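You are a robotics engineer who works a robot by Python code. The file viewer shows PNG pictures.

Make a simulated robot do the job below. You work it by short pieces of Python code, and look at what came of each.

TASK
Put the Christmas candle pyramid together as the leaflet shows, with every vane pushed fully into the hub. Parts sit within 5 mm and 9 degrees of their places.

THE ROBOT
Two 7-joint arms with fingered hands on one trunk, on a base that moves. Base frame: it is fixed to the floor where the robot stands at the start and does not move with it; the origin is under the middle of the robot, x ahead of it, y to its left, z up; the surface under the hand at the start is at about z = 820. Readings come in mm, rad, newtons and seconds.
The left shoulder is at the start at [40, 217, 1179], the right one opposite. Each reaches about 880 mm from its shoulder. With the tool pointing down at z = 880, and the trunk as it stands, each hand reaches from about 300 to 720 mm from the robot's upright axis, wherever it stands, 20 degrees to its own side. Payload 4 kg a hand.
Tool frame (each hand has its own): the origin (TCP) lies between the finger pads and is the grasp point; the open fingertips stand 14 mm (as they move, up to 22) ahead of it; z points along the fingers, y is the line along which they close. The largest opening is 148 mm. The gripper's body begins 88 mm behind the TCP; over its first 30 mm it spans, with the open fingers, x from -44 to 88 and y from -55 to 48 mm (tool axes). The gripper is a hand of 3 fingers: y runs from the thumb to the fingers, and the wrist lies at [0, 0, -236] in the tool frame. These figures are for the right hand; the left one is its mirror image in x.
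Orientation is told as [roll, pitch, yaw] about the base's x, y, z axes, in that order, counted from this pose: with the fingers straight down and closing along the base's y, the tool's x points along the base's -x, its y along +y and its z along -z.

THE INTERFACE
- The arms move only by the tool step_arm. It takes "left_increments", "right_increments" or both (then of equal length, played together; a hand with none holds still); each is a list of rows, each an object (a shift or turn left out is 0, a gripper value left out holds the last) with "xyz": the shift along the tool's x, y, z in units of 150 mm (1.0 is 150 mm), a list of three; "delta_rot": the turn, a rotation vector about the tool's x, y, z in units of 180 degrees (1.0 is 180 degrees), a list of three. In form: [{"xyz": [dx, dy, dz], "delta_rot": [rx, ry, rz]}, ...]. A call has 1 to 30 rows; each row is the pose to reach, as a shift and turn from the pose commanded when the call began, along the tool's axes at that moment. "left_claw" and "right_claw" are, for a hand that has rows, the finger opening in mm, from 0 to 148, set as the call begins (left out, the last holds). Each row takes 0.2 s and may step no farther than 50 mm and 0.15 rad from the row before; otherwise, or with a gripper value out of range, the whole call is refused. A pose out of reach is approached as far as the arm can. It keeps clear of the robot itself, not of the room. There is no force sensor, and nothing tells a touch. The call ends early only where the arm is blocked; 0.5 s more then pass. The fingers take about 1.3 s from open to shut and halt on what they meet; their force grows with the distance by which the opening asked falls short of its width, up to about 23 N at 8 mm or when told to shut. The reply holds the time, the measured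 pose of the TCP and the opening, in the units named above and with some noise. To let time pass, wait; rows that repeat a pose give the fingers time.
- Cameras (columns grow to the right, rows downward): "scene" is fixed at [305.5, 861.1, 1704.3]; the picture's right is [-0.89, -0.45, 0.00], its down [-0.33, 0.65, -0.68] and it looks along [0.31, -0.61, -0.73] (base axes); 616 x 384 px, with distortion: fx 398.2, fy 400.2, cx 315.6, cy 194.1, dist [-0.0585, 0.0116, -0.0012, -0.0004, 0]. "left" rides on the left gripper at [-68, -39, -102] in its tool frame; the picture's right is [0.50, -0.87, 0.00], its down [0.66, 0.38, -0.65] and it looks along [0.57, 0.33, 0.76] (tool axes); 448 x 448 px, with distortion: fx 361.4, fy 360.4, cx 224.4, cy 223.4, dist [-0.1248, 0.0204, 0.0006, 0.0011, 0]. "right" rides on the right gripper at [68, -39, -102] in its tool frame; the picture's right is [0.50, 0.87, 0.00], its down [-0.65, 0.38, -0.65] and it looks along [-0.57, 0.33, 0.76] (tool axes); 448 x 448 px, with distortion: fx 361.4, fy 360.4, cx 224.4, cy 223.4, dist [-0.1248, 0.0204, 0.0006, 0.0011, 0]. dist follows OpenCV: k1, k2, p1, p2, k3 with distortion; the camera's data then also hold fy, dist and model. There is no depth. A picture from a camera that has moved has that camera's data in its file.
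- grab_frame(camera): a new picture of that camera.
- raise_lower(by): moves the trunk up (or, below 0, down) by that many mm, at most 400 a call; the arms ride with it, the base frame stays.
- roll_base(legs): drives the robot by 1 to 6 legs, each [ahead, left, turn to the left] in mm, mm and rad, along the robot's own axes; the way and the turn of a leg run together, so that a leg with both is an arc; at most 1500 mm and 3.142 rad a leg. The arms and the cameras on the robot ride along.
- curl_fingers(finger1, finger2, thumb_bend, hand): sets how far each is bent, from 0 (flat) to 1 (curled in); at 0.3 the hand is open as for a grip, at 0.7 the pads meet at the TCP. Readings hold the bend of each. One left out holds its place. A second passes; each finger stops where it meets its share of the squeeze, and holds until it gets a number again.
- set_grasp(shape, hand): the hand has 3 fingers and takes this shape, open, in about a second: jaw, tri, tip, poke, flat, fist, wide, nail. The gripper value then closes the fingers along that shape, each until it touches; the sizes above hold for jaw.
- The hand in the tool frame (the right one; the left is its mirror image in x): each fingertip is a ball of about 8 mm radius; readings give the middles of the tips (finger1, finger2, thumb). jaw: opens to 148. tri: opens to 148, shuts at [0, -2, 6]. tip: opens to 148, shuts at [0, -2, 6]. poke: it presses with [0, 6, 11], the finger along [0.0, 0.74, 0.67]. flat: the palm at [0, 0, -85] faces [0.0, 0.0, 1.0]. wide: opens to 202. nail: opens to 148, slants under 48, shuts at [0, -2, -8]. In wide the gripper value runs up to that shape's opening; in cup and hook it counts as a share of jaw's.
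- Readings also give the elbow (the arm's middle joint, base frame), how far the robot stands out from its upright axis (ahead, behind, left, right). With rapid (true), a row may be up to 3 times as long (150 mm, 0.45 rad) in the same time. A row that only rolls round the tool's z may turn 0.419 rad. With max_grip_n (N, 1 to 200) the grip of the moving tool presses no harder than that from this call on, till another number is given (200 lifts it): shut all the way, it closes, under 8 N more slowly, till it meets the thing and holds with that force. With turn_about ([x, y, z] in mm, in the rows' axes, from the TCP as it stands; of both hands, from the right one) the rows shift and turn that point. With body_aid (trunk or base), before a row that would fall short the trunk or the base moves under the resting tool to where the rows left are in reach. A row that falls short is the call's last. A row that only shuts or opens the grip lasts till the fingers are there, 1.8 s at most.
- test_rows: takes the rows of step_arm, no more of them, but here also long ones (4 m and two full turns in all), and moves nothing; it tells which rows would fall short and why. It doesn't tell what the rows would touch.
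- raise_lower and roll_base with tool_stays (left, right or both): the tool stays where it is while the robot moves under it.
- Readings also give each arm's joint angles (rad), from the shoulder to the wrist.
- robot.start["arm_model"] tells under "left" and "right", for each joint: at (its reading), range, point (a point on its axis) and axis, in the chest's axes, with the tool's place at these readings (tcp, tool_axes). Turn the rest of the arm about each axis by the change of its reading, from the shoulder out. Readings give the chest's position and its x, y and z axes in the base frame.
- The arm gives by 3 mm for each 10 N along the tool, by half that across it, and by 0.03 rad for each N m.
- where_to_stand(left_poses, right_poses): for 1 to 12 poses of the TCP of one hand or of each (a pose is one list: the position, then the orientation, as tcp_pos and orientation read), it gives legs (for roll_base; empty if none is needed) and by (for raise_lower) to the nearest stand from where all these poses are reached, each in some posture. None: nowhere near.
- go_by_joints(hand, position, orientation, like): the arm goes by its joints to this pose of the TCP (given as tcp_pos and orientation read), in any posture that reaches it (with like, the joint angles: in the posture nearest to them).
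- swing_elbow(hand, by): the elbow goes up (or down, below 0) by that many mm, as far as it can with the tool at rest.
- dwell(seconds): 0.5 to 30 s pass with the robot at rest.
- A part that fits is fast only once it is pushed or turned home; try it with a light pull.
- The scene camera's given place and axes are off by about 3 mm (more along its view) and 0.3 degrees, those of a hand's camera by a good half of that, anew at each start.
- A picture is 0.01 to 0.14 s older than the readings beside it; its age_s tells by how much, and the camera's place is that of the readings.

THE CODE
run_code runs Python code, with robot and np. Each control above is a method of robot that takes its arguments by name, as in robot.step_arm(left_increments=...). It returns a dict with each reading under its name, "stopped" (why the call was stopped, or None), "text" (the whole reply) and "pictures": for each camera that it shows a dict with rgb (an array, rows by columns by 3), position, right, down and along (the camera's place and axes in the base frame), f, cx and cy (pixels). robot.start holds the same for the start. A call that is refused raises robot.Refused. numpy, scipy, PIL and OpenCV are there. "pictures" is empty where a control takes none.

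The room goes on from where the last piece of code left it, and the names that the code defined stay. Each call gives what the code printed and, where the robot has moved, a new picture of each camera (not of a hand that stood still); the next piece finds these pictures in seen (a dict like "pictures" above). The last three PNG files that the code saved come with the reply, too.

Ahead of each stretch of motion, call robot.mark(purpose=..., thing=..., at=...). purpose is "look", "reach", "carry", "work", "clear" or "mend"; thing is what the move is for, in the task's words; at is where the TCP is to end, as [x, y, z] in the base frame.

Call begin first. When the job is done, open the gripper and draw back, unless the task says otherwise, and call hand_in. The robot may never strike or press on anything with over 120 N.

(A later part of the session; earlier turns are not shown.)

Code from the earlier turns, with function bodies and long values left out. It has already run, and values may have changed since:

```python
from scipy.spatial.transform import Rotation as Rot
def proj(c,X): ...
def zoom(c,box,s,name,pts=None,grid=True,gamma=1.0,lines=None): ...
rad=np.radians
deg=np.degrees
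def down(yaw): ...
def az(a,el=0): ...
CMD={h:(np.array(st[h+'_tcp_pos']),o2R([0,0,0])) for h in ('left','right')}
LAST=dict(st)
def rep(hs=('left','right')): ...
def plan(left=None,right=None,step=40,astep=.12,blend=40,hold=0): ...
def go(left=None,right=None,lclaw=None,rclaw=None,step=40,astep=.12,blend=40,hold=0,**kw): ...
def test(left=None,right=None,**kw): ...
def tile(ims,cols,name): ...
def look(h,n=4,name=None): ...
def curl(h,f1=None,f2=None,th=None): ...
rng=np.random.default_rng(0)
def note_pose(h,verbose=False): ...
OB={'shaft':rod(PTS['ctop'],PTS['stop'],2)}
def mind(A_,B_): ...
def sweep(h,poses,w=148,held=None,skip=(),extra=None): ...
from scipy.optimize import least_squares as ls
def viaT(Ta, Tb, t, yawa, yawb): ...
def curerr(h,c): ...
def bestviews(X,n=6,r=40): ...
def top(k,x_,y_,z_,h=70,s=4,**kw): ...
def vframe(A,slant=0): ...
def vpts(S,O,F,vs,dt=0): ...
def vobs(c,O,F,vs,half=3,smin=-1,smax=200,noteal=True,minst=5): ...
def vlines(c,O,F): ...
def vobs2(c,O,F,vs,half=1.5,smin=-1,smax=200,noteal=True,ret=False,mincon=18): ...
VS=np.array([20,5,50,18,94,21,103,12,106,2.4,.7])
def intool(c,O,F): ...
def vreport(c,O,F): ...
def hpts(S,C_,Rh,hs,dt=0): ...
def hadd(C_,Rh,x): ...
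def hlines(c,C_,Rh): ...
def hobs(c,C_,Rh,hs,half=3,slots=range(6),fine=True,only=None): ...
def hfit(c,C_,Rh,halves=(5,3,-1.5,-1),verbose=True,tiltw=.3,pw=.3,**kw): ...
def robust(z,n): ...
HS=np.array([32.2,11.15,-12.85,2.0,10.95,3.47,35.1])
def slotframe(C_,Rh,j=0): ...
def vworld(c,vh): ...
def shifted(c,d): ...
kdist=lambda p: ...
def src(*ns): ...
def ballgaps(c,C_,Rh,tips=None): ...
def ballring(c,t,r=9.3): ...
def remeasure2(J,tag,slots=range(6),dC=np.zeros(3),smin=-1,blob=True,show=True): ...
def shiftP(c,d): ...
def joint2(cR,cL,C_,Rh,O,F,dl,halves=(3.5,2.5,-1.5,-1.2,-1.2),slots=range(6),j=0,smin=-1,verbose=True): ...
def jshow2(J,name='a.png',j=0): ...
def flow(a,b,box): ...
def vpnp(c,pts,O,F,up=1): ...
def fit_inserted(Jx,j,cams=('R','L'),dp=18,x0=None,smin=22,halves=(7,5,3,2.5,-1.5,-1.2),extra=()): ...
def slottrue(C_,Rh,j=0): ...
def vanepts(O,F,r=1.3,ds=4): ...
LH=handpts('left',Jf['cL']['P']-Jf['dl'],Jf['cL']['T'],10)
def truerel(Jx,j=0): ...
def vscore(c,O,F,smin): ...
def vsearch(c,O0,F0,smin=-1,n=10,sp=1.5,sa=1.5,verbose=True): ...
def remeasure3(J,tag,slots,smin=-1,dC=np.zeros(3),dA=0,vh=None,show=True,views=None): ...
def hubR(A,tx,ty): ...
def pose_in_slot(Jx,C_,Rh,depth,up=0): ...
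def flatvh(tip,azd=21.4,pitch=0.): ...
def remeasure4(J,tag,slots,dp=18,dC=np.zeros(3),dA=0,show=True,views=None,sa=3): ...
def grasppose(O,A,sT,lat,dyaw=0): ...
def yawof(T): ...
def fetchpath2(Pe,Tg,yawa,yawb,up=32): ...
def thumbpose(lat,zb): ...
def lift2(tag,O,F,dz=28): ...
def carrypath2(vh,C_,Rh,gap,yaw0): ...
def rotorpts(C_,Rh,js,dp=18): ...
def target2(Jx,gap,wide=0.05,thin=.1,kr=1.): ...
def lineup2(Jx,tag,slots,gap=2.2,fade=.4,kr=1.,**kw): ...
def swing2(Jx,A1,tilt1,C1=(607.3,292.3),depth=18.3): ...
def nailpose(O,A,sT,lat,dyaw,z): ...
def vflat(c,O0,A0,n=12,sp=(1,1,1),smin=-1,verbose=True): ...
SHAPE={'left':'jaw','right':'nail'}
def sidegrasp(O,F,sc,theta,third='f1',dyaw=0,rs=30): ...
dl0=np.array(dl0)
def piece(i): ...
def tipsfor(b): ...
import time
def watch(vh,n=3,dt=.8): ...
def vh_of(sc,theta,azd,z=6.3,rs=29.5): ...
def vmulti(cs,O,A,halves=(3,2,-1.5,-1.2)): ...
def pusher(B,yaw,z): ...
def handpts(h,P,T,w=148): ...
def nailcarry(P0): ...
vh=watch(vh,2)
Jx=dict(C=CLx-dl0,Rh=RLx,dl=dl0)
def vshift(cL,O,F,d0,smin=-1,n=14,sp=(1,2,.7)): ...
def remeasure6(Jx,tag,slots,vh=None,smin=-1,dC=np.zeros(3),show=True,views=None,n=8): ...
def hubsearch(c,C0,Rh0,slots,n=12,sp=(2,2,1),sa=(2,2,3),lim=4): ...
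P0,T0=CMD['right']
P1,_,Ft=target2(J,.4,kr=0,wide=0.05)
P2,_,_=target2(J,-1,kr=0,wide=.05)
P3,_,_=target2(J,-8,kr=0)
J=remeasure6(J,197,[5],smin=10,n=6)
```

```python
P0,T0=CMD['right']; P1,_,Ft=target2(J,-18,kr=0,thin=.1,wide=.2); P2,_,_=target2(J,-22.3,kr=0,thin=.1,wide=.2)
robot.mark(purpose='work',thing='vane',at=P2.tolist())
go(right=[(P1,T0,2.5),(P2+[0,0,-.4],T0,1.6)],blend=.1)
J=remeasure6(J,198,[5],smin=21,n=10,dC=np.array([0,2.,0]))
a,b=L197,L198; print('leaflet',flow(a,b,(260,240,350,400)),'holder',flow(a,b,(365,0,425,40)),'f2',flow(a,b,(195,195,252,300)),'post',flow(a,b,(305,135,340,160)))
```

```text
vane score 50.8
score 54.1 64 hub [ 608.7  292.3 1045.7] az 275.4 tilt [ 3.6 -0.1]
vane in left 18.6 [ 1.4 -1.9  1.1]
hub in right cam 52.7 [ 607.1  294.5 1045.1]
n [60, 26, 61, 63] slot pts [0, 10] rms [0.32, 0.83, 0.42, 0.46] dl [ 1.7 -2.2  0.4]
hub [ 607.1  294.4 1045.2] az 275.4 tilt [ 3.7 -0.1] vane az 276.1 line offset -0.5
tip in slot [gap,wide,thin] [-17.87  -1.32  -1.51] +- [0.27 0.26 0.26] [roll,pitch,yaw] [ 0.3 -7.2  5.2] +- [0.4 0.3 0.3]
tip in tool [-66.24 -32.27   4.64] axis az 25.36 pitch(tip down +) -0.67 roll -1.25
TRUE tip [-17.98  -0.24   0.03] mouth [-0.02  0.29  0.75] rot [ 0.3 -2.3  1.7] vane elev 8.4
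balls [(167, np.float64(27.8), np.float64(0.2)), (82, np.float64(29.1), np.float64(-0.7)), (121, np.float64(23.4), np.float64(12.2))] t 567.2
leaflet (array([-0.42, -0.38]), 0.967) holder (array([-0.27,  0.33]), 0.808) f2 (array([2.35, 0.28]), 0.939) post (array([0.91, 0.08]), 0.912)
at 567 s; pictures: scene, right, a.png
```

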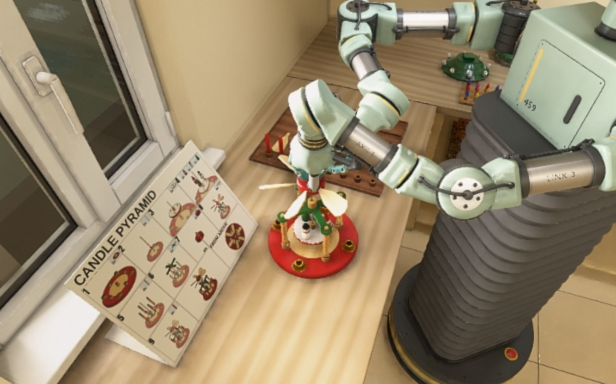

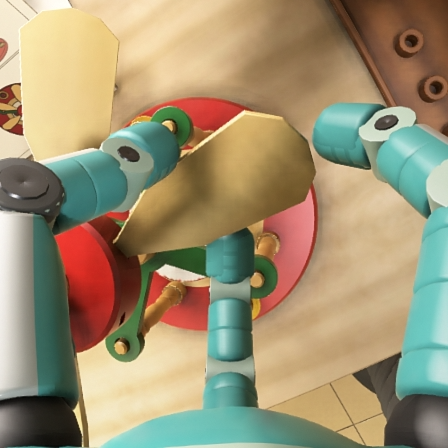

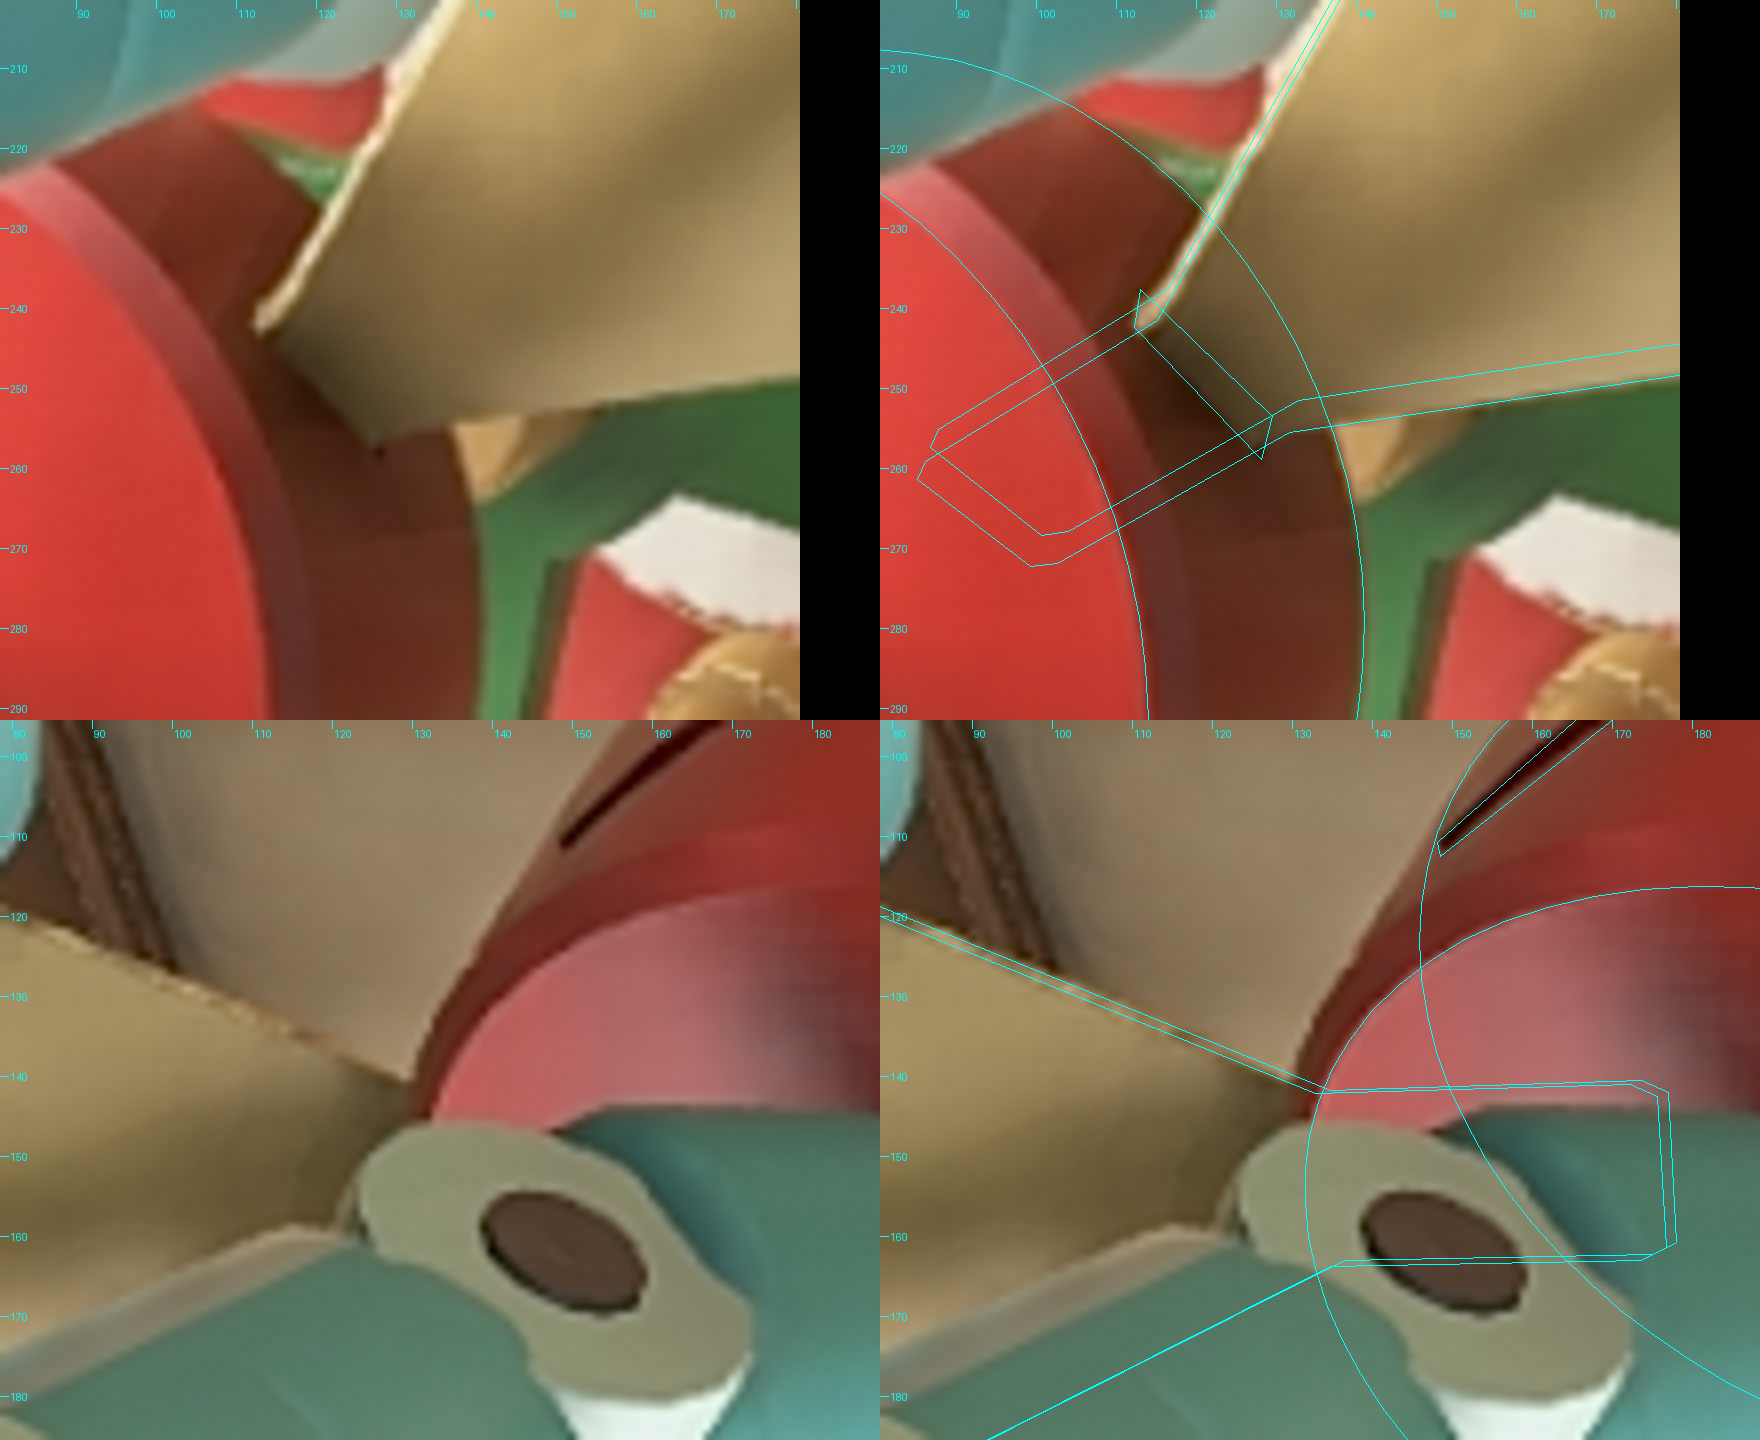

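```python
W=swing2(J,331.0,(1.5,2.6),C1=(606.5,292.5)); ps=plan(right=W,astep=.075,blend=3)['right']
sweep('right',ps,[68,42,40],extra=dict(LH=LH)); r=test(right=W,astep=.075,blend=3)
print([round(mind(LH,rotorpts(np.array([607.5,292.5,1045.]),hubR(A_,3,1),[1,2,3,4])),1) for A_ in range(270,345,10)])
if 'every row' in r['text']:
    robot.mark(purpose='work',thing='hub',at=W[-1][0].tolist())
    go(right=W,astep=.075,blend=3)
    cR,cL=look('right',3,'R199'),look('left',3,'L199')
    O,F=vsearch(cR,*vworld(cR,intool(J['cR'],J['O'],J['F'])),smin=21,n=12); vreport(cR,O,F); print(O,deg(np.arctan2(F[1,0],F[0,0]))%360)
    C_=O-F[:,0]*14; CLx,RLx=hubsearch(cL,C_+dl0,hubR(333,1.5,2.5),[],n=12,sp=(1,1.5,.7),sa=(1,1,.01))
    zoom(cL,(0,0,448,448),3,'a.png',lines=hlines(cL,CLx,RLx))
```

```text
closest [('LH', (np.float64(23.7), 0)), ('hub', (np.float64(26.3), 0)), ('shaft', (np.float64(55.1), 3)), ('pb', (np.float64(55.1), 15)), ('cross', (np.float64(56.0), 15))] of 16
16 rows: every row is in reach
right fingertips at the last pose, as now bent (base frame): [[718.0, 228.0, 1051.0], [663.0, 240.0, 1034.0], [682.0, 276.0, 1062.0]]
[np.float64(16.5), np.float64(13.6), np.float64(12.2), np.float64(12.4), np.float64(14.1), np.float64(16.8), np.float64(16.5), np.float64(13.6)]
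vane score 38.6
tip in tool [-66.61 -31.82   4.47] axis az 24.95 pitch(tip down +) 0.32 roll 2.85
[ 619.36  285.2  1043.4 ] 331.33708578012653
score 13.5 22 hub [ 606.2  287.1 1042.9] az 332.7 tilt [4.3 5.8]
at 571 s; pictures: scene, right, a.png
```

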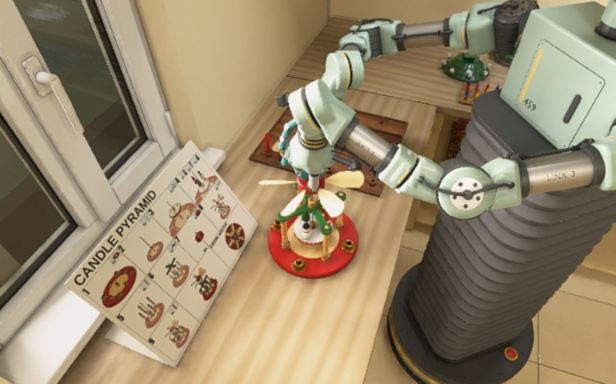

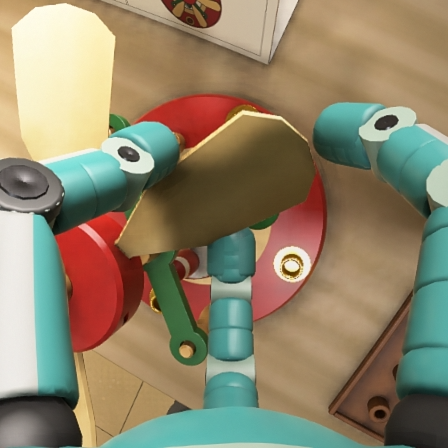

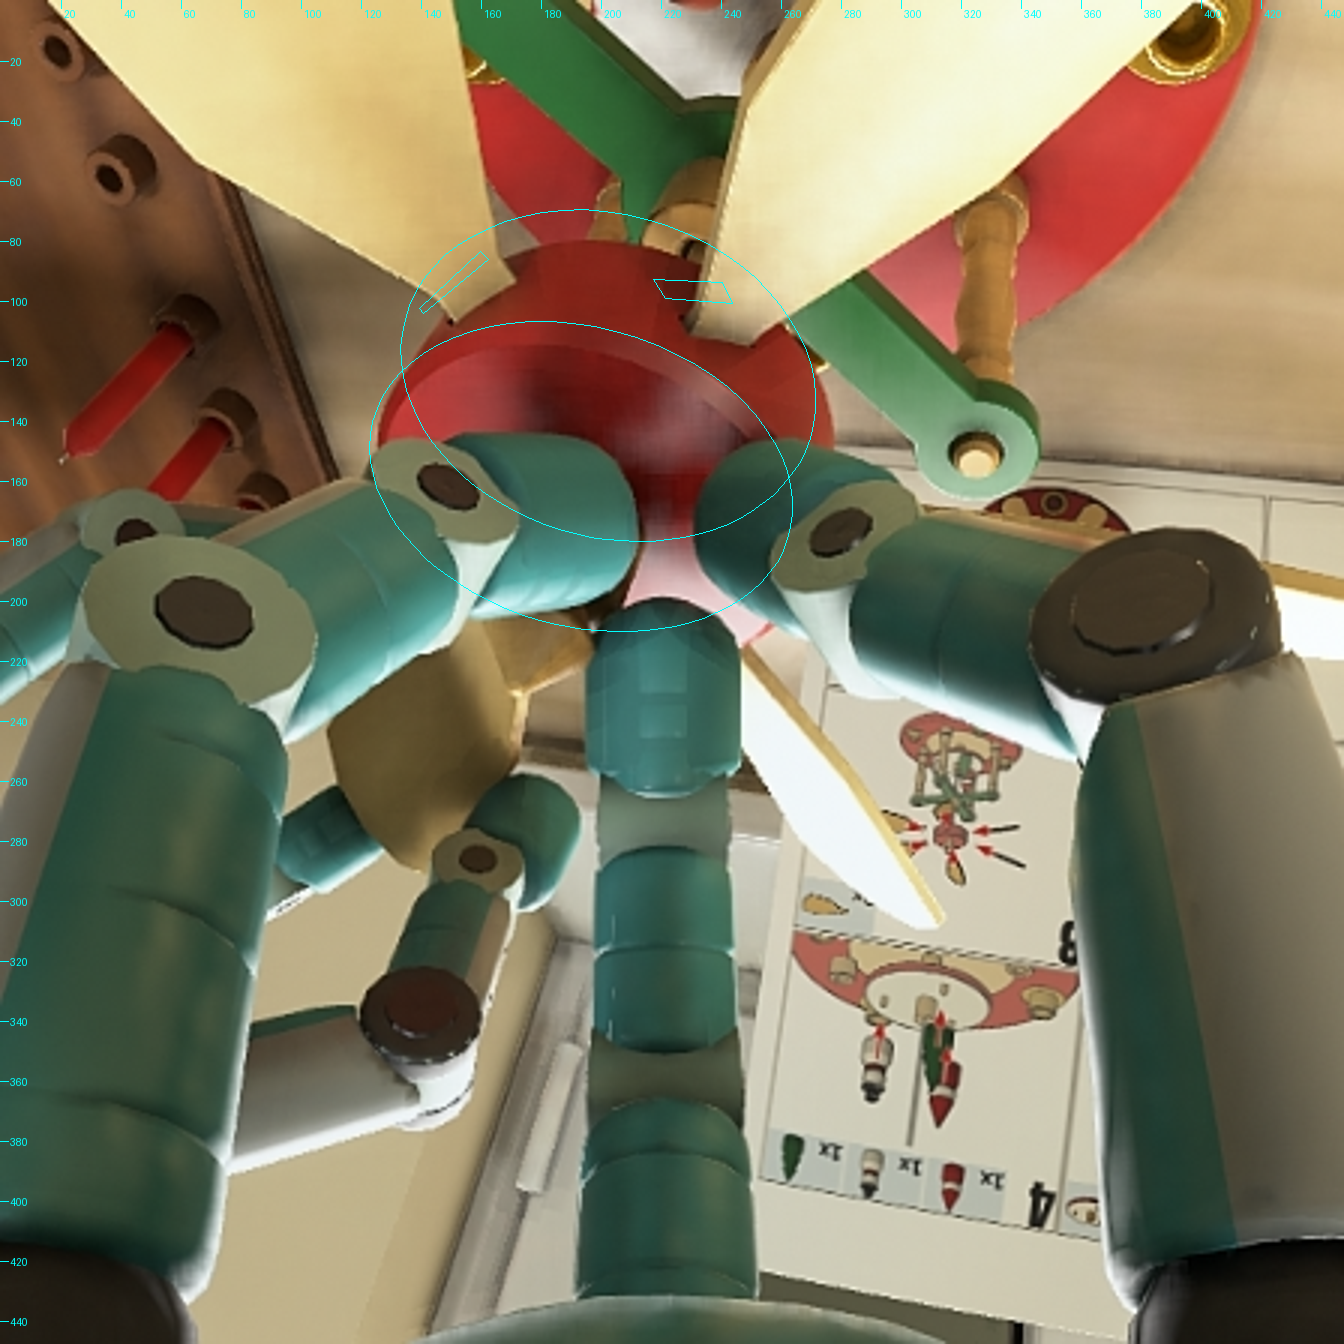

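```python
def vane_in(C_,Rh,j,v):
    # v: depth, wide, thin offsets at mid tang, roll, pitch, yaw (deg) in the flat slot frame
    M,Fs=slotframe(C_,Rh,j); F=Fs@Rot.from_rotvec(rad(np.array(v[3:6]))).as_matrix()
    return M+Fs@[0,v[1],v[2]]-F[:,0]*v[0],F
V0=np.array([18,0,0,0,-2.8,0.]); VSD=np.array([1.5,.4,.35,2.5,.8,.9])
def rotorfit(cs,C_,Rh,js,dls=None,vs=None,slots=(),halves=(4,3,2.5,-1.5,-1.2),verbose=True,held=None,csd=2,dsd=1.5,asd=3):
    """cs: cameras; cs[0] defines the frame, the others get a shift"""
    dls=[np.zeros(3)]+[np.array(d,float) for d in (dls or [np.zeros(3)]*(len(cs)-1))]; d0=[d.copy() for d in dls]
    vs={j:np.array((vs or {}).get(j,V0),float) for j in js}; C0,Rh0=C_.copy(),Rh.copy(); nd=len(cs)-1
    for hf in halves:
        ob=[]
        for k,c in enumerate(cs):
            c_=shifted(c,dls[k]) if k else c
            o=hobs(c_,C_,Rh,HS,abs(hf),list(slots),hf<0)
            if len(o[0]): ob.append((k,None,*o))
            for j in js:
                O,F=vane_in(C_,Rh,j,vs[j])
                try: o=vobs(c_,O,F,VS,hf,smin=vs[j][0]+2) if hf>0 else vobs2(c_,O,F,VS,-hf,smin=vs[j][0]+2)
                except Exception: continue
                if len(o[0])>3: ob.append((k,j,*o))
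        n=sum(len(o[2]) for o in ob)
        def unpack(x):
            Cn,Rn=hadd(C_,Rh,x[:6]); dn=[dls[0]]+[dls[k+1]+x[6+3*k:9+3*k] for k in range(nd)]
            return Cn,Rn,dn,{j:vs[j]+x[6+3*nd+6*i:12+3*nd+6*i] for i,j in enumerate(js)}
        def f(x):
            Cn,Rn,dn,vn=unpack(x); pose={j:vane_in(Cn,Rn,j,vn[j]) for j in js}; r=[]
            for k,j,S,p,nn in ob:
                X=hpts(S,Cn,Rn,HS) if j is None else vpts(S,*pose[j],VS)
                r.append(((proj(cs[k],X+dn[k])-p)*nn).sum(1)/(.45 if j is None else .55))
            pr=[(Cn-C0)/csd,deg(Rot.from_matrix(Rn@Rh0.T).as_rotvec())/[2,2,asd]]+[(dn[k+1]-d0[k+1])/dsd for k in range(nd)]+[(vn[j]-V0)/(VSD*([1,1,1,1,3,3] if j==held else 1)) for j in js]
            return np.r_[np.concatenate(r),np.concatenate(pr)]
        s=ls(f,np.zeros(6+3*nd+6*len(js)),loss=lambda z:robust(z,n),max_nfev=25); C_,Rh,dls,vs=unpack(s.x)
    sc=np.exp(-(s.fun[:n]/.8)**2).sum(); sd=np.sqrt(np.diag(np.linalg.inv(s.jac.T@s.jac)))
    R=dict(C=C_,Rh=Rh,dls=dls,vs=vs,score=sc,cs=cs,js=js,sd={j:sd[6+3*nd+6*i] for i,j in enumerate(js)},n=[(k,j,len(S)) for k,j,S,_,_ in ob])
    if verbose: rotorrep(R)
    return R
def rotorrep(R):
    print('score',R['score'].round(1),'hub',R['C'].round(1),'az',(deg(np.arctan2(R['Rh'][1,0],R['Rh'][0,0]))%360).round(1),'tilt',deg(R['Rh'][:2,2]).round(1),'dl',[d.round(1) for d in R['dls'][1:]],R['n'])
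    for j in R['js']: print('  slot',j,R['vs'][j].round(1),'depth sd',R['sd'][j].round(2))
def rotorsearch(cs,C_,Rh,js,n=6,sp=(1,1,.6),sa=(1,1,1.5),**kw):
    best=None
    for i in range(n):
        x=np.r_[rng.normal(0,sp),rng.normal(0,sa)]*(i>0)
        try: R=rotorfit(cs,*hadd(C_,Rh,x),js,verbose=False,halves=((7,5,3,2.5,-1.5,-1.2),(4,3,2.5,-1.5,-1.2))[i%2],**kw)
        except Exception as e: print(e); continue
        if best is None or R['score']>best['score']: best=R
    rotorrep(best); return best
def rotorlines(R,k):
    c=shifted(R['cs'][k],R['dls'][k]) if k else R['cs'][k]
    return c,hlines(c,R['C'],R['Rh'])+sum([vlines(c,*vane_in(R['C'],R['Rh'],j,R['vs'][j])) for j in R['js']],[])
t0=time.time()
R=rotorsearch([L199],np.array([608,290,1046.]),hubR(329.5,2.5,1.2),[1,3,4],n=6); print(time.time()-t0)
c_,ls_=rotorlines(R,0); zoom(c_,(0,0,448,330),4,'a.png',lines=ls_)
```

```text
score 150.6 hub [ 609.3  289.9 1045.3] az 332.0 tilt [ 1.9 -0.3] dl [] [(0, None, 62), (0, 1, 39), (0, 3, 44), (0, 4, 40)]
  slot 1 [18.   0.2 -0.5 15.1  2.6  0.9] depth sd 1.5
  slot 3 [18.2 -0.7  0.5  0.3 -3.2 -1. ] depth sd 0.29
  slot 4 [16.6 -0.8 -0.1  0.1 -2.9 -1.6] depth sd 0.18
21.73184061050415
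at 571 s; pictures: a.png
```

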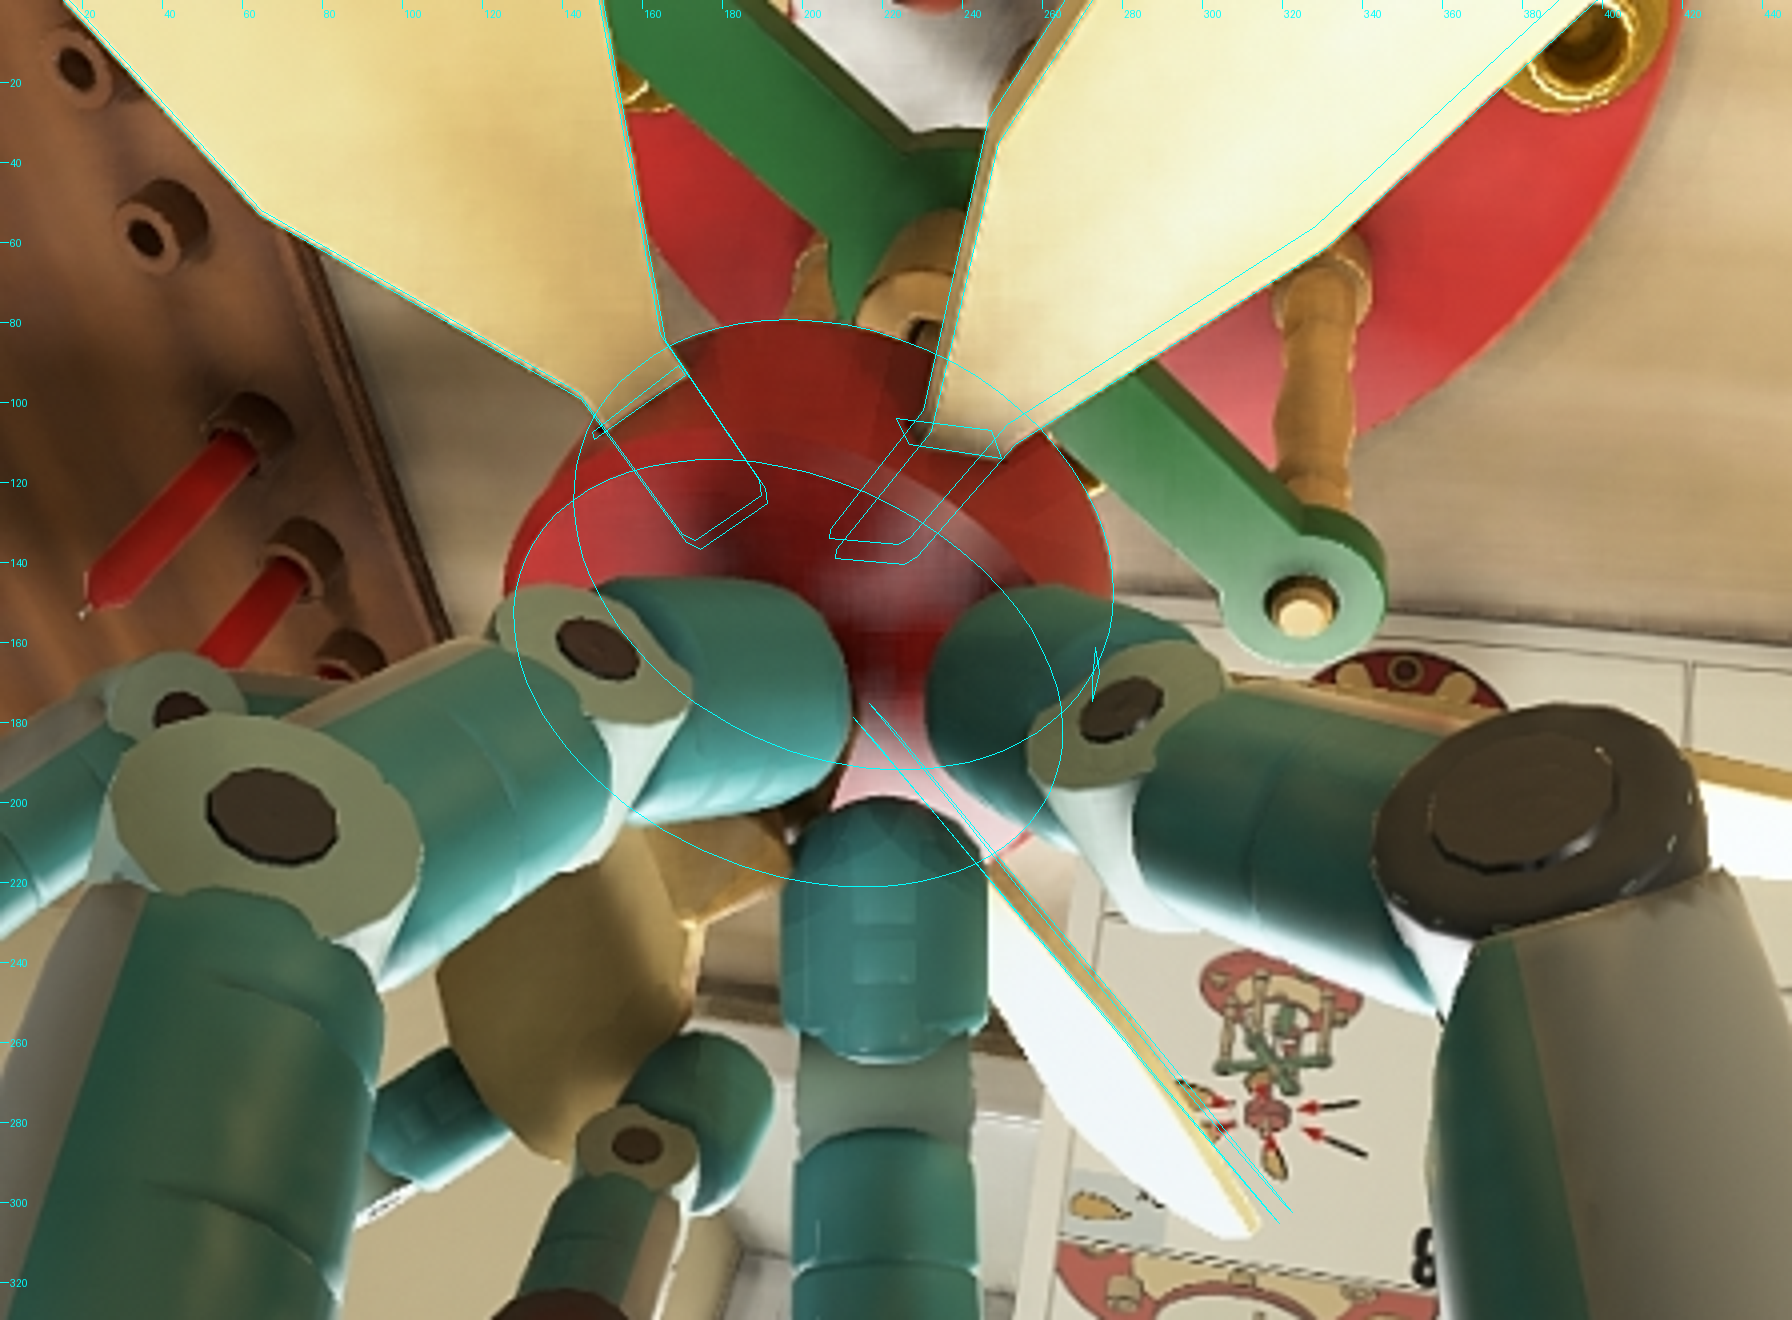

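```python
J5=dict(J,cR=R199,cL=L199,O=O,F=F); Rrot=R
bv=bestviews([890,20,828],10); print(bv)
ks=[k for _,k,_ in bv][:4]
tile([top(k,880,0,828,h=100,s=4) for k in ks],2,'a.png')
print({k:OB[k] for k in('csk4','csk3')},OB['cand4'][[0,-1]])
```

```text
[(191, 'R34', [276.0, 259.0]), (191, 'R35', [276.0, 259.0]), (232, 'R33', [290.0, 175.0]), (238, 'R41', [229.0, 298.0]), (238, 'R42', [229.0, 298.0]), (261, 'R23', [186.0, 348.0]), (262, 'R22', [186.0, 345.0]), (270, 'R40', [207.0, 235.0]), (286, 'R24', [184.0, 294.0]), (326, 'R21', [188.0, 242.0])]
{'csk4': array([[887.6,  59. , 829. ,  11. ]]), 'csk3': array([[840.8,  54.8, 829. ,  11. ]])} [[887.6  59.  835.    6.5]
 [887.6  59.  917.    6.5]]
at 571 s; pictures: a.png
```

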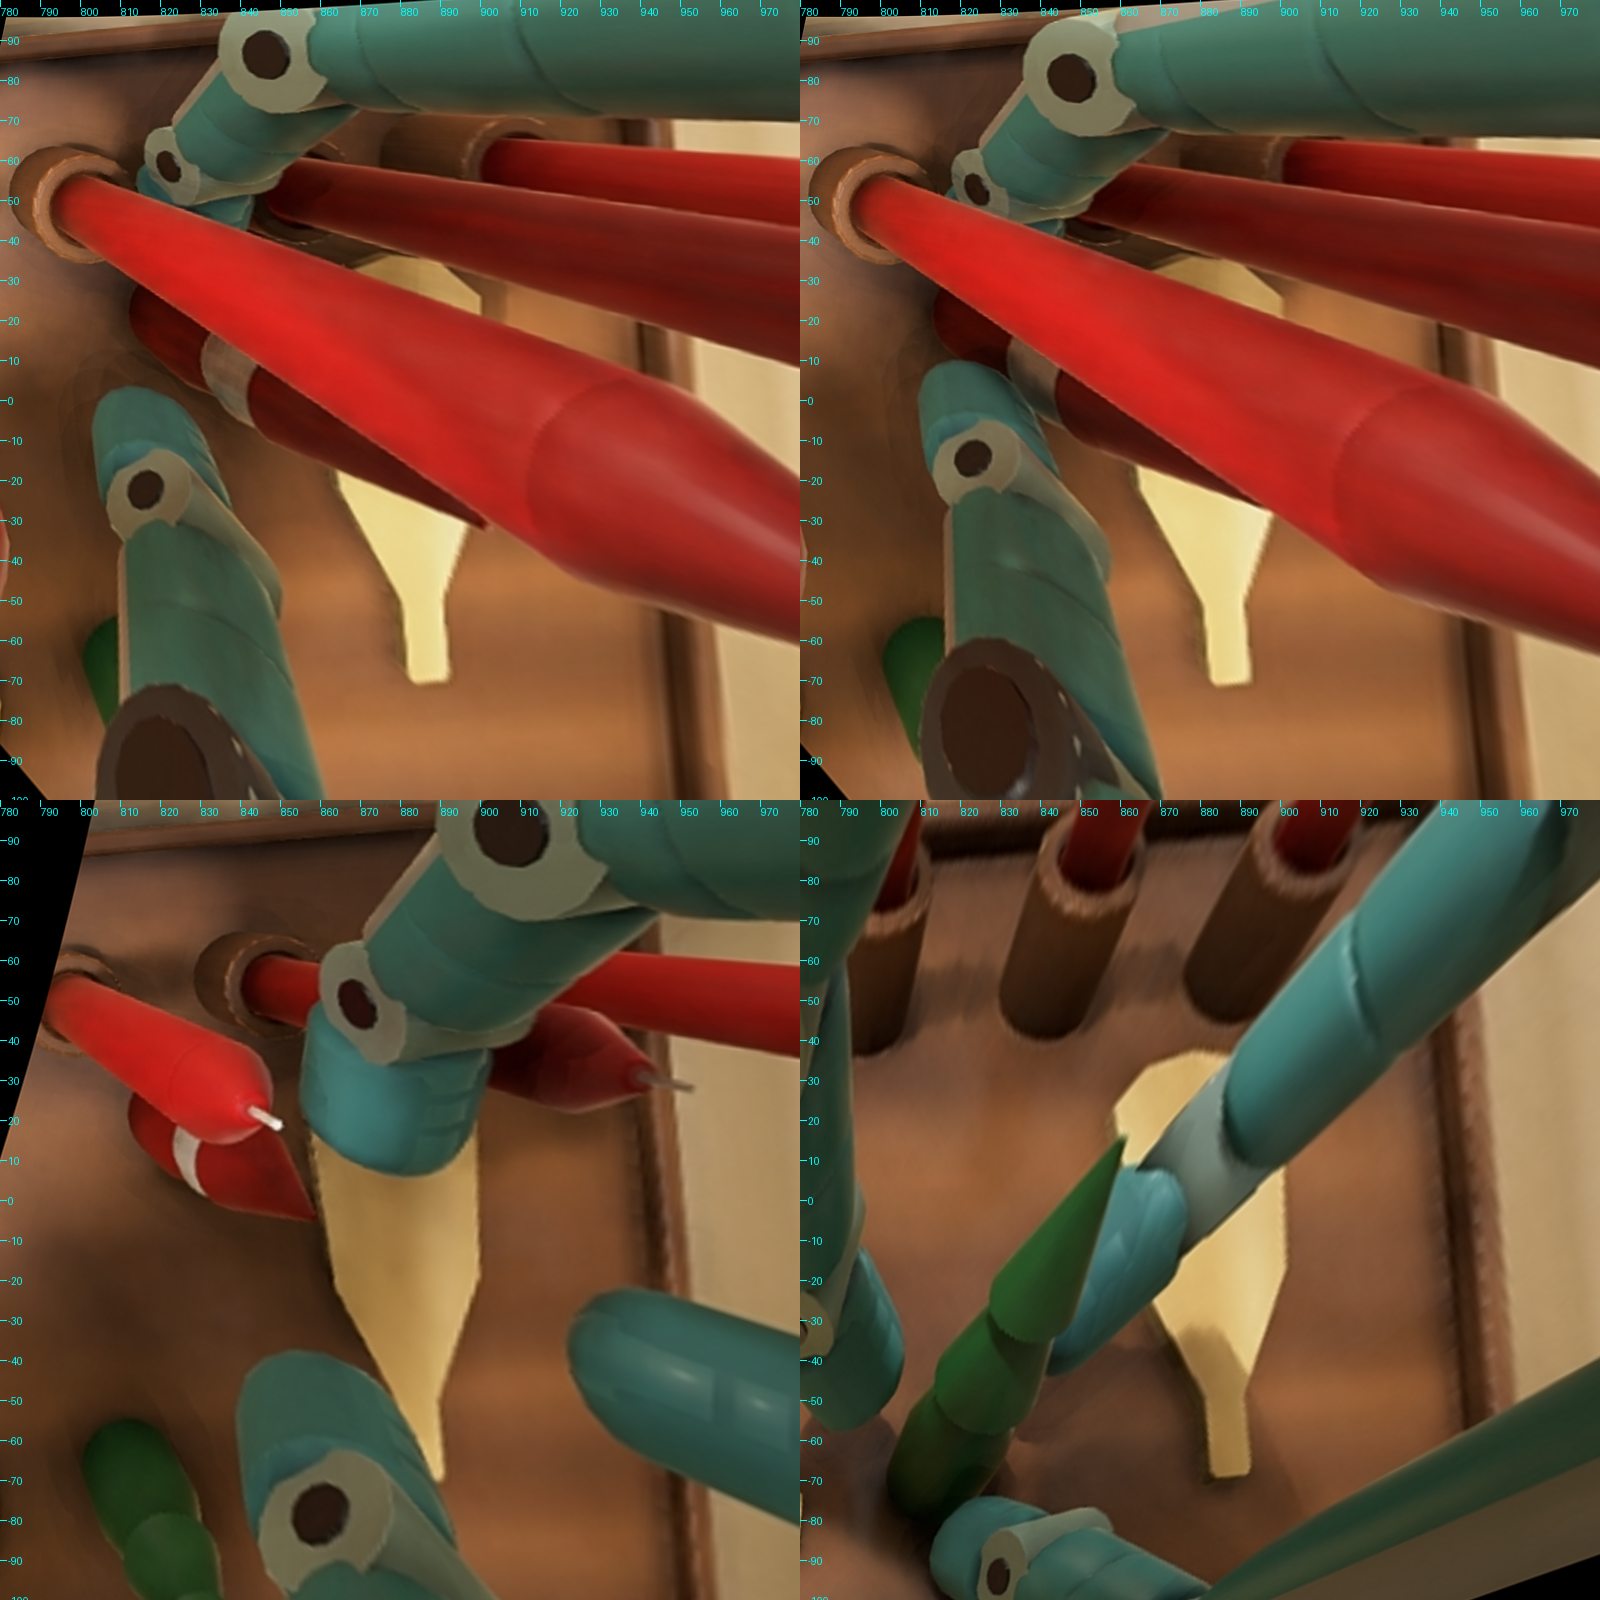

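```python
half=np.array([(0,5),(20.1,5),(50.4,18.1),(94.7,21.1),(103.9,12),(106.9,0)]); poly=np.r_[half,half[-2::-1]*[1,-1]]
from matplotlib.path import Path as _P
```

```text
Traceback (most recent call last):
  File "code333", line 2, in <module>
    from matplotlib.path import Path as _P
ModuleNotFoundError: No module named 'matplotlib'
at 571 s; pictures: none, as the robot has not moved
```

```python
half=np.array([(0,5),(20.1,5),(50.4,18.1),(94.7,21.1),(103.9,12),(106.9,0)]); poly=np.r_[half,half[-2::-1]*[1,-1]]
g=np.array([(s,w) for s in np.arange(.5,107,1.) for w in np.arange(-21.5,22,1.) if abs(w)<=np.interp(s,half[:,0],half[:,1])]); com=g.mean(0); rho=np.linalg.norm(g-com,axis=1).mean(); print(com,rho)
def pushsim(O,A,path,mu,rho=rho,Rb=7.):
    th=rad(A); R2=lambda t:np.array([[np.cos(t),-np.sin(t)],[np.sin(t),np.cos(t)]]); C=np.array(O[:2])+R2(th)@com
    pts=np.concatenate([np.linspace(a,b,int(np.linalg.norm(np.subtract(b,a))/.25)+1) for a,b in zip(path[:-1],path[1:])])
    for b in pts:
        q=R2(th).T@(b-C)+com; best=None
        for a_,b_ in zip(poly,np.roll(poly,-1,0)):
            t=np.clip((q-a_)@(b_-a_)/((b_-a_)@(b_-a_)),0,1); p=a_+t*(b_-a_); d=np.linalg.norm(q-p)
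            if best is None or d<best[0]: best=(d,p)
        d,p=best
        if d>=Rb: prev=b; continue
        n=(p-q)/d; r=p-com; rp=np.array([-r[1],r[0]]); Mx=np.eye(2)+np.outer(rp,rp)/rho**2
        v=R2(th).T@(b-prev); 
        if np.linalg.norm(v)<1e-9: continue
        f=np.linalg.solve(Mx,v); t_=np.array([-n[1],n[0]]); fn,ft=f@n,f@t_
        if fn<=0 or abs(ft)>mu*fn: f=n+np.sign(ft)*mu*t_
        f=f*(Rb-d)/max((Mx@f)@n,1e-6); C=C+R2(th)@f; th+=rp@f/rho**2; prev=b
    return C-R2(th)@com,deg(th)
O6=np.array([886.8,-70,827.7]); A6=95
for path in ([(902,34),(860,-12)],[(902,34),(880,5),(862,-30)],[(905,30),(885,10),(868,-25)],[(899,38),(880,10),(866,-22)],[(908,15),(880,0),(862,-30)]):
    for mu,rh in((.3,rho),(.9,rho),(.6,38)):
        O_,A_=pushsim(O6,A6,np.array(path,float),mu,rh); print(path,mu,'tip',O_.round(),'A',round(A_),'TCP',(O_+az(A_)[:2]*83).round())
```

```text
[63.63  0.  ] 24.54671670685624
[(902, 34), (860, -12)] 0.3 tip [ 898. -107.] A 127 TCP [848. -41.]
[(902, 34), (860, -12)] 0.9 tip [ 898. -107.] A 127 TCP [848. -41.]
[(902, 34), (860, -12)] 0.6 tip [ 879. -114.] A 115 TCP [844. -38.]
[(902, 34), (880, 5), (862, -30)] 0.3 tip [ 885. -131.] A 118 TCP [847. -57.]
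[(902, 34), (880, 5), (862, -30)] 0.9 tip [ 885. -131.] A 118 TCP [847. -57.]
[(902, 34), (880, 5), (862, -30)] 0.6 tip [ 869. -134.] A 108 TCP [844. -55.]
Traceback (most recent call last):
  File "code334", line 23, in <module>
    O_,A_=pushsim(O6,A6,np.array(path,float),mu,rh); print(path,mu,'tip',O_.round(),'A',round(A_),'TCP',(O_+az(A_)[:2]*83).round())
          ~~~~~~~^^^^^^^^^^^^^^^^^^^^^^^^^^^^^^^^^^
  File "code334", line 14, in pushsim
    v=R2(th).T@(b-prev);
                  ^^^^
UnboundLocalError: cannot access local variable 'prev' where it is not associated with a value
at 571 s; pictures: none, as the robot has not moved
```

```python
SHAPE['right']='jaw'
Th=down(10); Ps=np.r_[(np.array([905,37,0])-az(40)*60)[:2],841.3]; Ph=Ps+[0,0,22]
P,T=CMD['right']; ya=yawof(T)%360; P1=P-T[:,2]*32
W=[(P1,T,14),(np.array([715,160,1075.]),viaT(T,Th,.2,ya,10)),(np.array([790,40,1020.]),viaT(T,Th,.65,ya,10)),(np.array([845,-12,945.]),viaT(T,Th,.97,ya,10)),(Ph+[-3,-3,30],Th),(Ph,Th,16)]
ps=plan(right=W,blend=25,astep=.14)['right']
rot5=rotorpts(R['C']-dl0,R['Rh'],[1,2,3,4])
sweep('right',ps,104,skip=('santa','tree','snow','disc','shaft'),extra=dict(LH=LH,rotor=rot5)); sweep('right',ps[1:],104,skip=list(OB),extra=dict(v=vanepts(J5['O'],J5['F'])))
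sweep('right',[(Ps,Th)],104,skip=('santa','tree','snow','disc','shaft'),extra=dict(v=vanepts(O6,vframe(A6))))
r=test(right=W+[(Ps,Th)],blend=25,astep=.14)
```

```text
closest [('cand4', (np.float64(10.1), 27)), ('cand2', (np.float64(11.0), 27)), ('LH', (np.float64(20.0), 0)), ('csk4', (np.float64(20.3), 27)), ('csk2', (np.float64(23.7), 27))] of 28
closest [('v', (np.float64(21.6), 0))] of 27
closest [('v', (np.float64(5.0), 0)), ('csk4', (np.float64(9.2), 0)), ('cand4', (np.float64(9.7), 0)), ('cand2', (np.float64(11.1), 0)), ('csk2', (np.float64(13.3), 0))] of 1
29 rows: every row is in reach
right fingertips at the last pose, as now bent (base frame): [[820.0, 13.0, 836.0], [879.0, 17.0, 835.0], [864.0, -30.0, 836.0]]
at 571 s; pictures: scene
```

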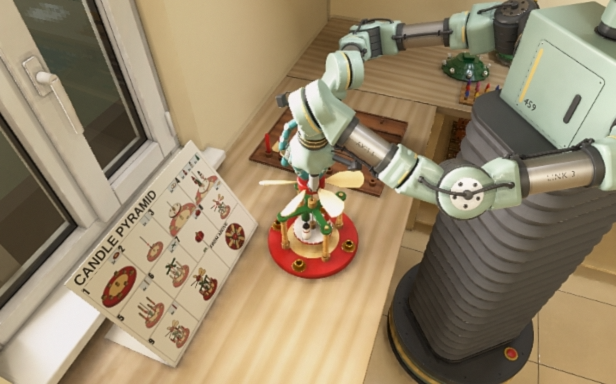

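```python
robot.mark(purpose='clear',thing='vane',at=W[0][0].tolist())
curl('right',.475,.54,.545)
robot.mark(purpose='reach',thing='vane',at=Ps.tolist())
go(right=W,blend=25,astep=.14,rclaw=104,max_grip_n=12)
c=look('right',4,'R200'); cL=look('left',3,'L200'); note_pose('right',True); rep(('right',)); print(LAST['right_fingertips'])
O,F,A_=vflat(c,O6,A6,n=14,sp=(1.5,1.5,.7)); vreport(c,O,F); print(c['P'],CMD['right'][0],curerr('right',c))
print([(F.T@(c['P']+c['T']@np.array(t)-O)).round(1).tolist() for t in LAST['right_fingertips']])
zoom(c,(0,0,448,448),2,'a.png',lines=vlines(c,O,F))
```

```text
right width 61.1 [[43.4, 25.4, 5.2], [-31.6, 18.0, 5.6], [0.3, -38.4, 6.4]] [0.47, 0.55, 0.54] t 572.1
right cam-cmd [-0.23 -0.91  1.13] [ 0.23  0.07 -0.2 ] read-cmd [-0.94 -0.43  1.4 ]
right tcp [858.1  -2.  864.7] err [-0.89 -0.36  1.31] rot err [ 0.1   0.02 -0.19] w 102.8 q [1.082, 0.885, -1.299, 0.892, 1.85, -1.529, -0.511]
t 578.2 base [112.7, -26.7, 0.798] chest [118.8, -23.8, 1295.6]
[[52.2, 30.0, 6.0], [-52.6, 29.8, 6.4], [0.1, -59.4, 5.7]]
flat score 93.6 [886.11 -70.18 826.87] 95.01
tip in tool [-15.41 -71.52  37.26] axis az 94.78 pitch(tip down +) -0.23 roll -0.05
[858.81  -2.47 864.43] [858.99  -1.64 863.39] [-0.54 -0.59  1.18]
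[[95.4, 75.8, 31.7], [103.9, -28.6, 31.3], [10.7, 16.4, 31.6]]
at 578 s; pictures: scene, right, a.png
```

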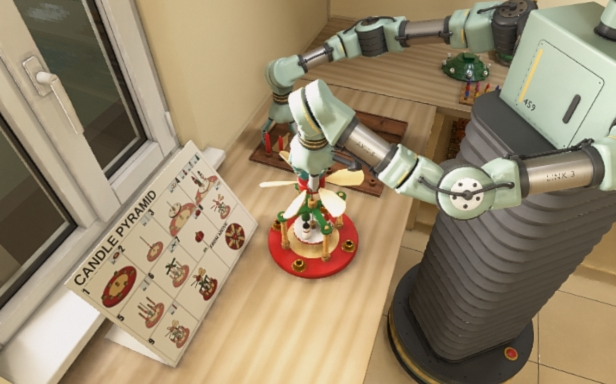

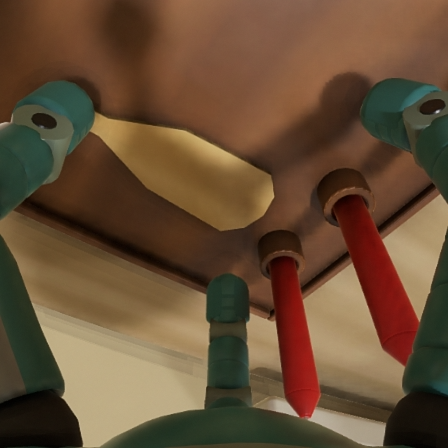

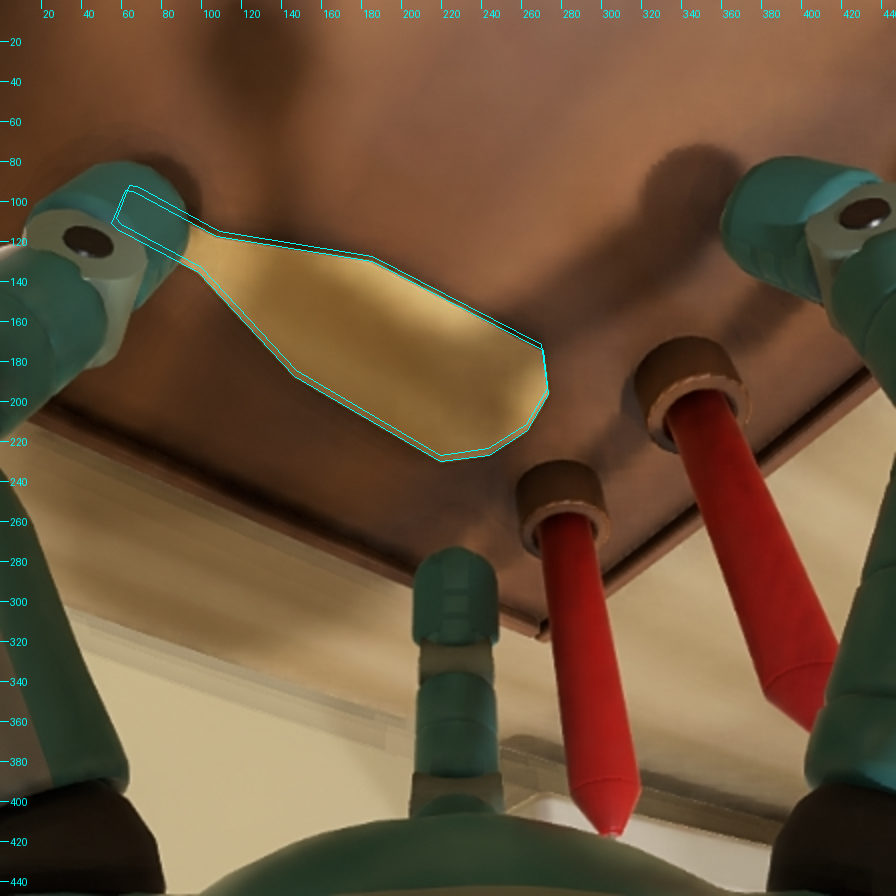

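```python
P,T=CMD['right']; P0=P+[0,0,-22.9]; P1=P0+[-45,-49,0]
W=[(P0+[0,0,5],T,10),(P0,T,4),(P0+[-6,-6.5,0],T,6),(P1,T,11),(P1+[1.5,1.5,6],T,7),(P1+[8,3,30],T,16)]
robot.mark(purpose='work',thing='vane',at=P1.tolist())
go(right=W,blend=1)
c=look('right',4,'R201'); print(c['P'])
O_,A_=pushsim(O,95,np.array([(905,37),(860,-12.)]),.6); print(O_,A_)
zoom(c,(0,0,448,448),2,'a.png',lines=vlines(c,np.r_[O_,827.5],vframe(A_)))
```

```text
[820.21 -46.96 868.49]
[ 895.85 -107.88] 125.66725004627133
at 581 s; pictures: scene, right, a.png
```

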